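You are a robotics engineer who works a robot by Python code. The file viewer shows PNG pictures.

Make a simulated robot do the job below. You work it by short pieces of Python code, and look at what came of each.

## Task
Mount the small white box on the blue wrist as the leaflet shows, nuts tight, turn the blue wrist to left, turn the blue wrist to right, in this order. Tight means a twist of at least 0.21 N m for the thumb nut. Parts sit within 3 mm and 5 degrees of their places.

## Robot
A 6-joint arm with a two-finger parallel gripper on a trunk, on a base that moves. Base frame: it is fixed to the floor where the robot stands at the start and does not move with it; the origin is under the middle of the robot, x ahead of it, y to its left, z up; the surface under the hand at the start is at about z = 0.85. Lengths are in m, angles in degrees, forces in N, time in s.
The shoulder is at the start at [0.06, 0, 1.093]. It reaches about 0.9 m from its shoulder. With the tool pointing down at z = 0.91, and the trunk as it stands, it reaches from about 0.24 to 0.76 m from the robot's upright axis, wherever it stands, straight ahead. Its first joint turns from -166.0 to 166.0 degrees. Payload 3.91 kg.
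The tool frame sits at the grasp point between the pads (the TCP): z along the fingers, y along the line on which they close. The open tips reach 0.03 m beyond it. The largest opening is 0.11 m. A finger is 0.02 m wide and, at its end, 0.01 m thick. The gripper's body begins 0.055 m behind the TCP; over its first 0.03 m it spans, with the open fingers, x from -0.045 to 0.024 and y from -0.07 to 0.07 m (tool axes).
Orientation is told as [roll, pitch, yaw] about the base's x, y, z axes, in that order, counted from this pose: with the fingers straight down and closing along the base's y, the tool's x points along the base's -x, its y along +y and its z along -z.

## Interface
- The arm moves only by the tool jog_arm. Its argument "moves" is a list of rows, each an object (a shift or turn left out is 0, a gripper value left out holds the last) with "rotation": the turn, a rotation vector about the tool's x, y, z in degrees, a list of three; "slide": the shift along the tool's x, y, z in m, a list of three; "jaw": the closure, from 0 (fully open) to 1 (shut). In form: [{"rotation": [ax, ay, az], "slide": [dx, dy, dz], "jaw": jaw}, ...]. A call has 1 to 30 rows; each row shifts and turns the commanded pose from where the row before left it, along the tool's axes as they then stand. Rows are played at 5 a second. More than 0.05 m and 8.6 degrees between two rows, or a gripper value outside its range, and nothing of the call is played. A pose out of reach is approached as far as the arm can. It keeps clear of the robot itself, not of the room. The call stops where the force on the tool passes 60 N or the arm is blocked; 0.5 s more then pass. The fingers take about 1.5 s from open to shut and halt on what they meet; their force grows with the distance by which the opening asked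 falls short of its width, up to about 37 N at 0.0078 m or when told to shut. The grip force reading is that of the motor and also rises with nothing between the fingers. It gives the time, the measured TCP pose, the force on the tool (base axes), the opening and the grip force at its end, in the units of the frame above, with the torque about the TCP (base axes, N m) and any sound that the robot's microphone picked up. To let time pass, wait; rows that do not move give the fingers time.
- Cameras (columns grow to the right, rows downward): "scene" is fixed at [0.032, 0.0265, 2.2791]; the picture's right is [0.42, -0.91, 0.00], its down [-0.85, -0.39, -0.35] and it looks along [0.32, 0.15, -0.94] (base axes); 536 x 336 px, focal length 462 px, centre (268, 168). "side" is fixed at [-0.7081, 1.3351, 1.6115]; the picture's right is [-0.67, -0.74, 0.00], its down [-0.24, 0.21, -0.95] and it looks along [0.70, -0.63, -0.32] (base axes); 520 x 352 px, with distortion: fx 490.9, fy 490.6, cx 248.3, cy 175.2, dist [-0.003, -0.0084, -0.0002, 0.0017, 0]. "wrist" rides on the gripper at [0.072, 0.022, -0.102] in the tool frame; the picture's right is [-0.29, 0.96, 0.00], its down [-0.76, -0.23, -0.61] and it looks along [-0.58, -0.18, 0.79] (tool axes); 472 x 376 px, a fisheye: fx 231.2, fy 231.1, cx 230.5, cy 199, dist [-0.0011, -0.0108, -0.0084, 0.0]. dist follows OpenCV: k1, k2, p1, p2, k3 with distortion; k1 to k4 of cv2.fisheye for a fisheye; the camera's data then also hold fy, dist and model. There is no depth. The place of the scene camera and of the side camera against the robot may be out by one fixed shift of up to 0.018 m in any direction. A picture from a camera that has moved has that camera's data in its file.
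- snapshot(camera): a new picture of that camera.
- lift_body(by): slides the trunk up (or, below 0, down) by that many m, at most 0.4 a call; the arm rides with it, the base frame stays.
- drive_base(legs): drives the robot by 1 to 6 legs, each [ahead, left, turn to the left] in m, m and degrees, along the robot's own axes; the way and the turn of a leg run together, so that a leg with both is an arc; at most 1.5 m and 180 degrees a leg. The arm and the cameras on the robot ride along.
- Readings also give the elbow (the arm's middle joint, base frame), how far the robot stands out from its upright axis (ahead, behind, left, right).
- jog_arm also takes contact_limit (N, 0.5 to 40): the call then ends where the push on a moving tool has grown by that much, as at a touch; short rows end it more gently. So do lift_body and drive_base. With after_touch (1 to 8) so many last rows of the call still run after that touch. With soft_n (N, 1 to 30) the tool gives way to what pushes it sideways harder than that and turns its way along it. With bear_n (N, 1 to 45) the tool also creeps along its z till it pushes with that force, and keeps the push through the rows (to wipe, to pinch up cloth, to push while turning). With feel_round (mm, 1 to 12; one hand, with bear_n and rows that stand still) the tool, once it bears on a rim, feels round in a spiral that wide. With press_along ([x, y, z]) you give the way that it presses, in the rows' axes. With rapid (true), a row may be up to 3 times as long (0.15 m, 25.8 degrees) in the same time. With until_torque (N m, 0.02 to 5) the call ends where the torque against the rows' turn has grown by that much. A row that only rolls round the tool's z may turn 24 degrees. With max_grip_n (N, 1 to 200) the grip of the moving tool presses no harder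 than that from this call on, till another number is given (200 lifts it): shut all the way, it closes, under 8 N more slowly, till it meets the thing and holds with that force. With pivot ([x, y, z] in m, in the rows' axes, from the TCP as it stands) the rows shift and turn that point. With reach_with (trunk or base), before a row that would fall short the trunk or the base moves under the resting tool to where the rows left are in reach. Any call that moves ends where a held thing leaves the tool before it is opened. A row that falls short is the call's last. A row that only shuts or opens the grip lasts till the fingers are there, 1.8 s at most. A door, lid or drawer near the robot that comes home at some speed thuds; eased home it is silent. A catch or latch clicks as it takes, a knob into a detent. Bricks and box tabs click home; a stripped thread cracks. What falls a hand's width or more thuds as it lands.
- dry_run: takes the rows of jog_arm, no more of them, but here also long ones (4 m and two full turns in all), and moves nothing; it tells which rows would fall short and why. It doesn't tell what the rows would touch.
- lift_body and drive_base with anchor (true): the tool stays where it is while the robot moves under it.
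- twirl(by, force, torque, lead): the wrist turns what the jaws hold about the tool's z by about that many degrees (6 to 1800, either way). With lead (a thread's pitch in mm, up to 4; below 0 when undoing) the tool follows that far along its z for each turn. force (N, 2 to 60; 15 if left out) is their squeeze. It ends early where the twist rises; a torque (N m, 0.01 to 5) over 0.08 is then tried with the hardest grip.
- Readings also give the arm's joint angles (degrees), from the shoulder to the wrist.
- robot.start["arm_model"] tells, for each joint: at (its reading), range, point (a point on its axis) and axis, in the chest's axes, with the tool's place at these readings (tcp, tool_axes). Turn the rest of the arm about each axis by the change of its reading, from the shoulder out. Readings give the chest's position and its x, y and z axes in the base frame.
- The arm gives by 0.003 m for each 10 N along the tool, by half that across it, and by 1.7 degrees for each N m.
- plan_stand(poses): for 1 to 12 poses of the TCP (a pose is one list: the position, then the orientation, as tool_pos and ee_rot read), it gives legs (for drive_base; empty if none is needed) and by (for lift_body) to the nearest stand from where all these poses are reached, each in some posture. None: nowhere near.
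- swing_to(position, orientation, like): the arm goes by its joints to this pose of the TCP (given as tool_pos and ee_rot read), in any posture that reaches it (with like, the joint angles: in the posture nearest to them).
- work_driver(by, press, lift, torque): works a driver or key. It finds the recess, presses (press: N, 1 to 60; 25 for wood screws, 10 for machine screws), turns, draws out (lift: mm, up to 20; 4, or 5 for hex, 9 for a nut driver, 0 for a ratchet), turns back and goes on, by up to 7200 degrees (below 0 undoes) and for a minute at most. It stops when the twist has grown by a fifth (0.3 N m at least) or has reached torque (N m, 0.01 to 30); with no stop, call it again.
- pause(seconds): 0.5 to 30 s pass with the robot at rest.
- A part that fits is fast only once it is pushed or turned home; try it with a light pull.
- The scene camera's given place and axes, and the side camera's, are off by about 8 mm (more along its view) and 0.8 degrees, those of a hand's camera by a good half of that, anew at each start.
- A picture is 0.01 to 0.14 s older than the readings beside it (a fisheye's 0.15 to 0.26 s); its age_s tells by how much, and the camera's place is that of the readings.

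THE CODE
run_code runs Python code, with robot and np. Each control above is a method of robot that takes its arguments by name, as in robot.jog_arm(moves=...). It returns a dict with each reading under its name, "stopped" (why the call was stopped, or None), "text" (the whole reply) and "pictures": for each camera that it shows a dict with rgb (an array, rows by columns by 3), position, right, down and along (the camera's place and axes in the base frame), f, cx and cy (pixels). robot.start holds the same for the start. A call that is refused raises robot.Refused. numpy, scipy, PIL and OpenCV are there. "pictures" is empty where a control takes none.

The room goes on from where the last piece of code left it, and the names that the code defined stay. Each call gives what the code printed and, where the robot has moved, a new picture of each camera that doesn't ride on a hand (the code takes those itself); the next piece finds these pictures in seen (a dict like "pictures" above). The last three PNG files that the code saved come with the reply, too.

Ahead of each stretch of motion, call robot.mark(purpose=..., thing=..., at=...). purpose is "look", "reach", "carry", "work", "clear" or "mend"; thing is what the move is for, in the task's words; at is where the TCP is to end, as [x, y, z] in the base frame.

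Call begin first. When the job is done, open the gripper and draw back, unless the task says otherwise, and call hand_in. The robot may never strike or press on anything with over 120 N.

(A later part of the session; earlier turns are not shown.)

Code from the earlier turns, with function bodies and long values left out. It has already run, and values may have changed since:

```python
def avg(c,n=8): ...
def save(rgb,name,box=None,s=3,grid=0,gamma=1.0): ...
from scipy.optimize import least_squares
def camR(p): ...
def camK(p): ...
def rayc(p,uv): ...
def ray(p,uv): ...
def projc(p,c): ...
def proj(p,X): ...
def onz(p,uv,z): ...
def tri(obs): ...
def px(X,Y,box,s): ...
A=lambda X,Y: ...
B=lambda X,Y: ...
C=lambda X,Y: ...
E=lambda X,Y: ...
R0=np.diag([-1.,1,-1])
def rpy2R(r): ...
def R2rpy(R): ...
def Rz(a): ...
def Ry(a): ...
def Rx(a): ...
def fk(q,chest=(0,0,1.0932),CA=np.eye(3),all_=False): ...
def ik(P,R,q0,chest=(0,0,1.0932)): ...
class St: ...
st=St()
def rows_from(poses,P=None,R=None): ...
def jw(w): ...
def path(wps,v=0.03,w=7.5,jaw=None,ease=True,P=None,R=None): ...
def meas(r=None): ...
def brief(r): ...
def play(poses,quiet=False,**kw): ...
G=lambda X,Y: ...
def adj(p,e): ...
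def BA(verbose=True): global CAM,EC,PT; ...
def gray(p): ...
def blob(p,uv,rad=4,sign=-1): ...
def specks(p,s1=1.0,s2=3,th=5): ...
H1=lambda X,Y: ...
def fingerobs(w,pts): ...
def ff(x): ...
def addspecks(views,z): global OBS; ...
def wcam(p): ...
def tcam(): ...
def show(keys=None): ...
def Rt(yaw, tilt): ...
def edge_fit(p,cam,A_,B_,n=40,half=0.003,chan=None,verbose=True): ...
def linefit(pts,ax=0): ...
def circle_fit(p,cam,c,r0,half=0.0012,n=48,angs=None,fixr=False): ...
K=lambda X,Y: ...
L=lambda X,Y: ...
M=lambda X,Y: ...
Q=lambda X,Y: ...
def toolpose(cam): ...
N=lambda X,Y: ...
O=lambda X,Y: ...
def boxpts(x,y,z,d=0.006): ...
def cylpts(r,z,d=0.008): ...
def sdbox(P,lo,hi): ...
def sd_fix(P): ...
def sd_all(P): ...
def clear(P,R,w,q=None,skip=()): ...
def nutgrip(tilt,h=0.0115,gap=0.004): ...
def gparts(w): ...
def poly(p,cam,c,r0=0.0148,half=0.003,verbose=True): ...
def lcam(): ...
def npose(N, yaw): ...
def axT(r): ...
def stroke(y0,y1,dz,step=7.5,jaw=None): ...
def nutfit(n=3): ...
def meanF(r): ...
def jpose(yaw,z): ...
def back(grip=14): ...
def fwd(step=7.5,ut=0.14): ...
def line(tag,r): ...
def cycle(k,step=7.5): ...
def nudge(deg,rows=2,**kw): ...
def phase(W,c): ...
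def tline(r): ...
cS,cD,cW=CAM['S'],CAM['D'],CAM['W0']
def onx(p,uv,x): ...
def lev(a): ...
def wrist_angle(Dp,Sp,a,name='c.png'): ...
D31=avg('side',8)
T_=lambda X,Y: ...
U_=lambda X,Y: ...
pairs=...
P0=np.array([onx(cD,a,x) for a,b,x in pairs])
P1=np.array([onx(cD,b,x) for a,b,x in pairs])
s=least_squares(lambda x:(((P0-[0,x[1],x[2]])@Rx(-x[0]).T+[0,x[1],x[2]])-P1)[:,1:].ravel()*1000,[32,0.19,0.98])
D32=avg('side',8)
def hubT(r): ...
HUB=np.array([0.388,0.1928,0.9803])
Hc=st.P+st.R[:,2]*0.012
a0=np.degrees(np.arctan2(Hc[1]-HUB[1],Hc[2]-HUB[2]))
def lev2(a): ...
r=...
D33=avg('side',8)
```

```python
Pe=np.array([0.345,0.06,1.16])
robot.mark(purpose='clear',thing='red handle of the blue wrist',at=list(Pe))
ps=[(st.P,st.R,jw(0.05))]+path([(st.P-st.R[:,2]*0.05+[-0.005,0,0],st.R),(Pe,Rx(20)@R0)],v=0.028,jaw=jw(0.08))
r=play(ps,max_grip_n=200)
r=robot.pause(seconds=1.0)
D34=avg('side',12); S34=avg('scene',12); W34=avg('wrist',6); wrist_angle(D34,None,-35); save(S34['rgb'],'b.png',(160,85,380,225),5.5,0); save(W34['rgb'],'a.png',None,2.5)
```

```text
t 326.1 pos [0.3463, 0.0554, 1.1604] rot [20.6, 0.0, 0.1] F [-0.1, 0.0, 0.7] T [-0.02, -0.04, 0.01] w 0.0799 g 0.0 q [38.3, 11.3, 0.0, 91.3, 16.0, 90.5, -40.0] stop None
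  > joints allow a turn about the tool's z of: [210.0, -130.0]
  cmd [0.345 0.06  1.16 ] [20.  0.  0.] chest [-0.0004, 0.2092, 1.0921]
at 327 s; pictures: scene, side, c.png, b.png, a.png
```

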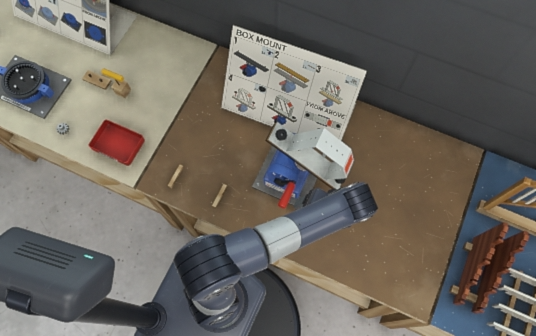

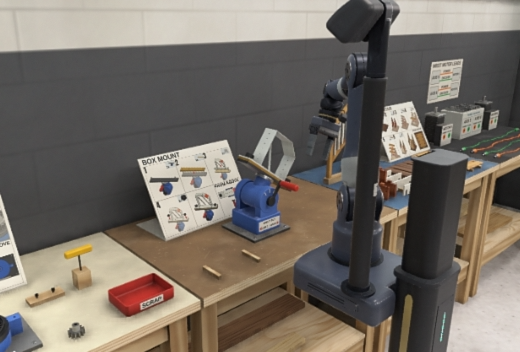

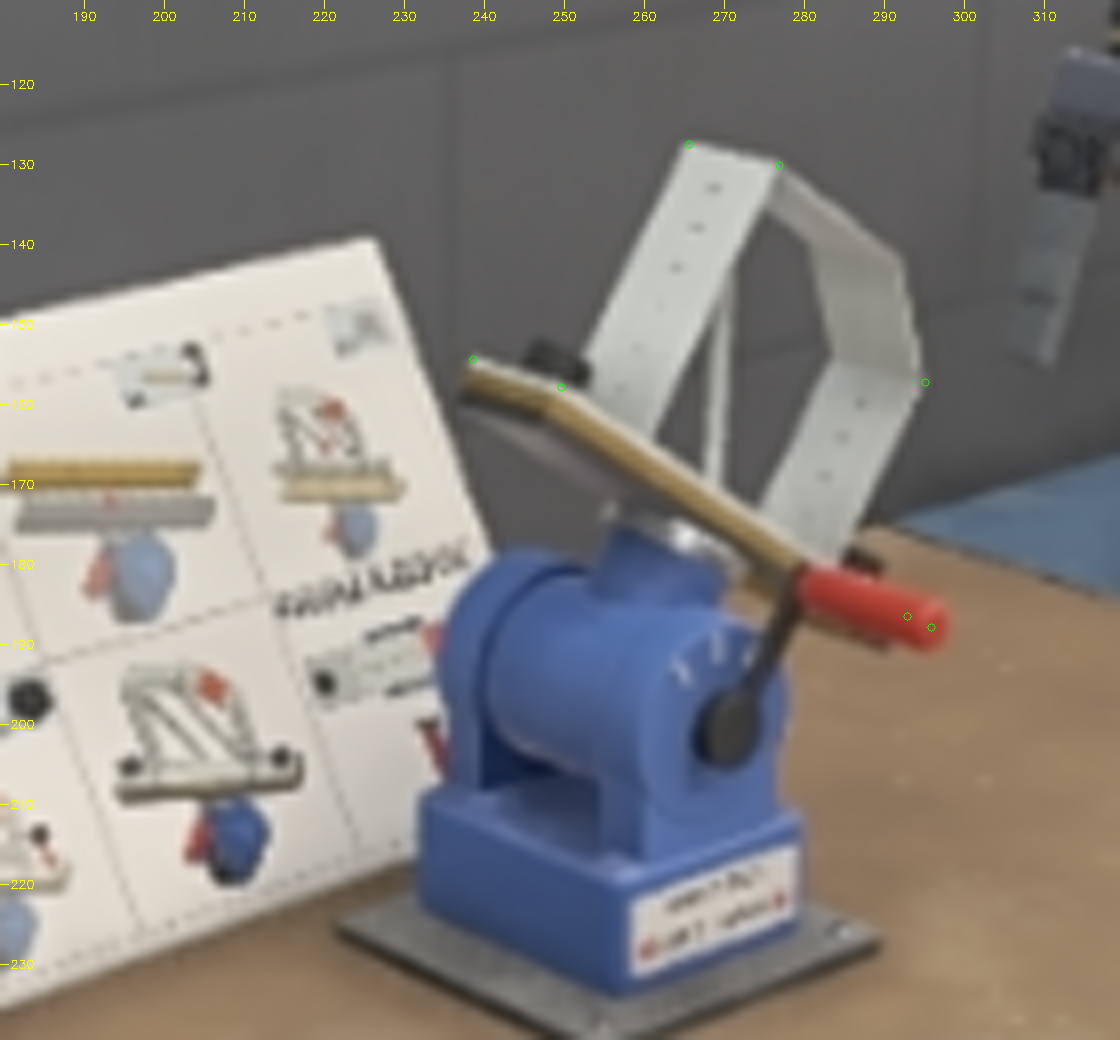

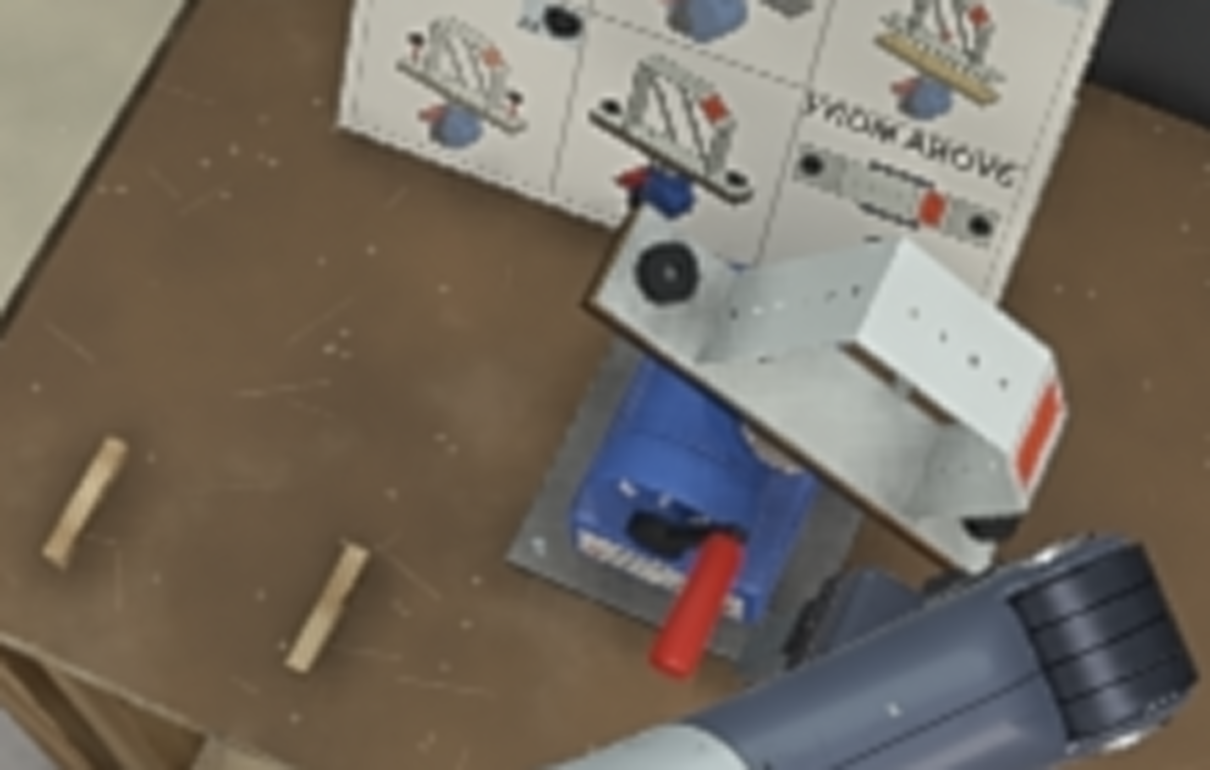

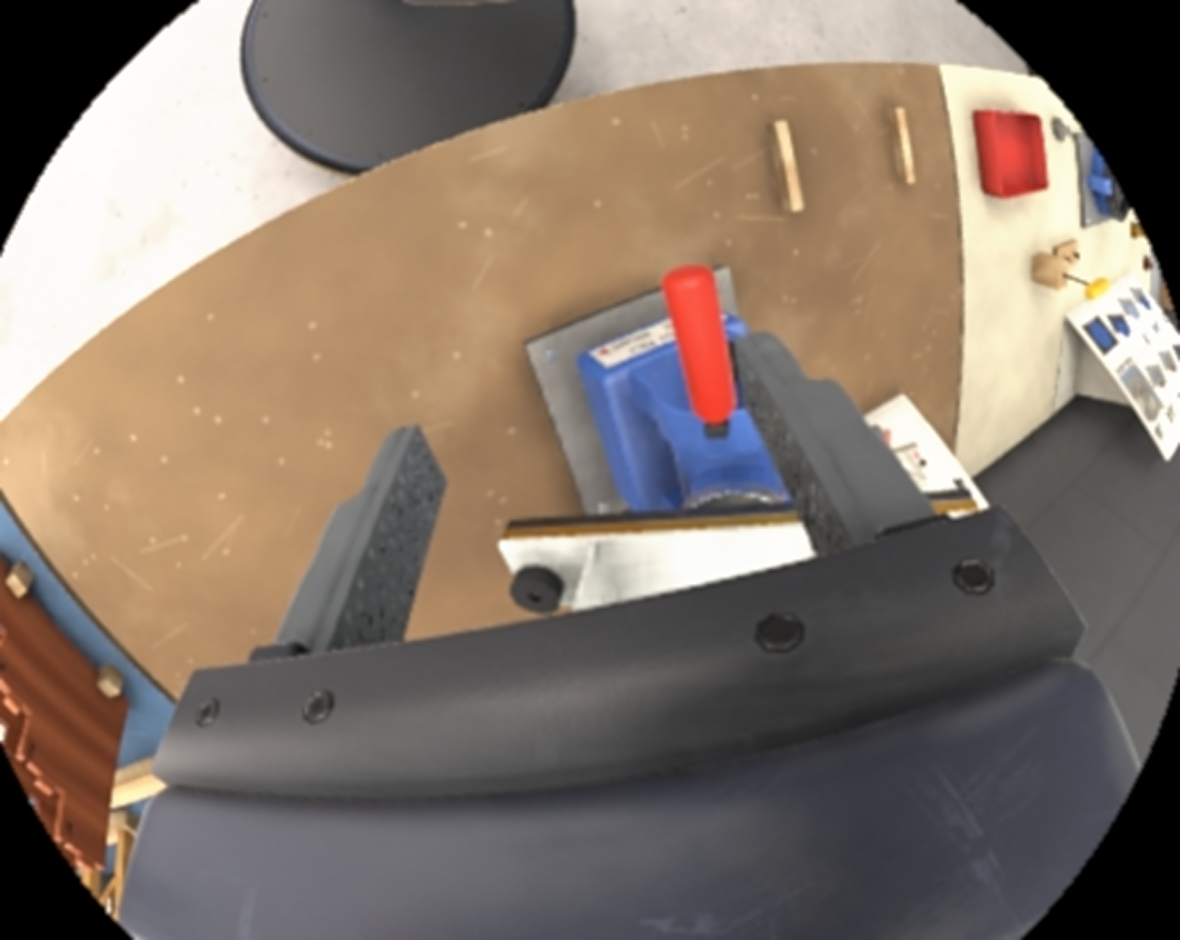

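Request:
hand_in()

```text
Handed in.
```

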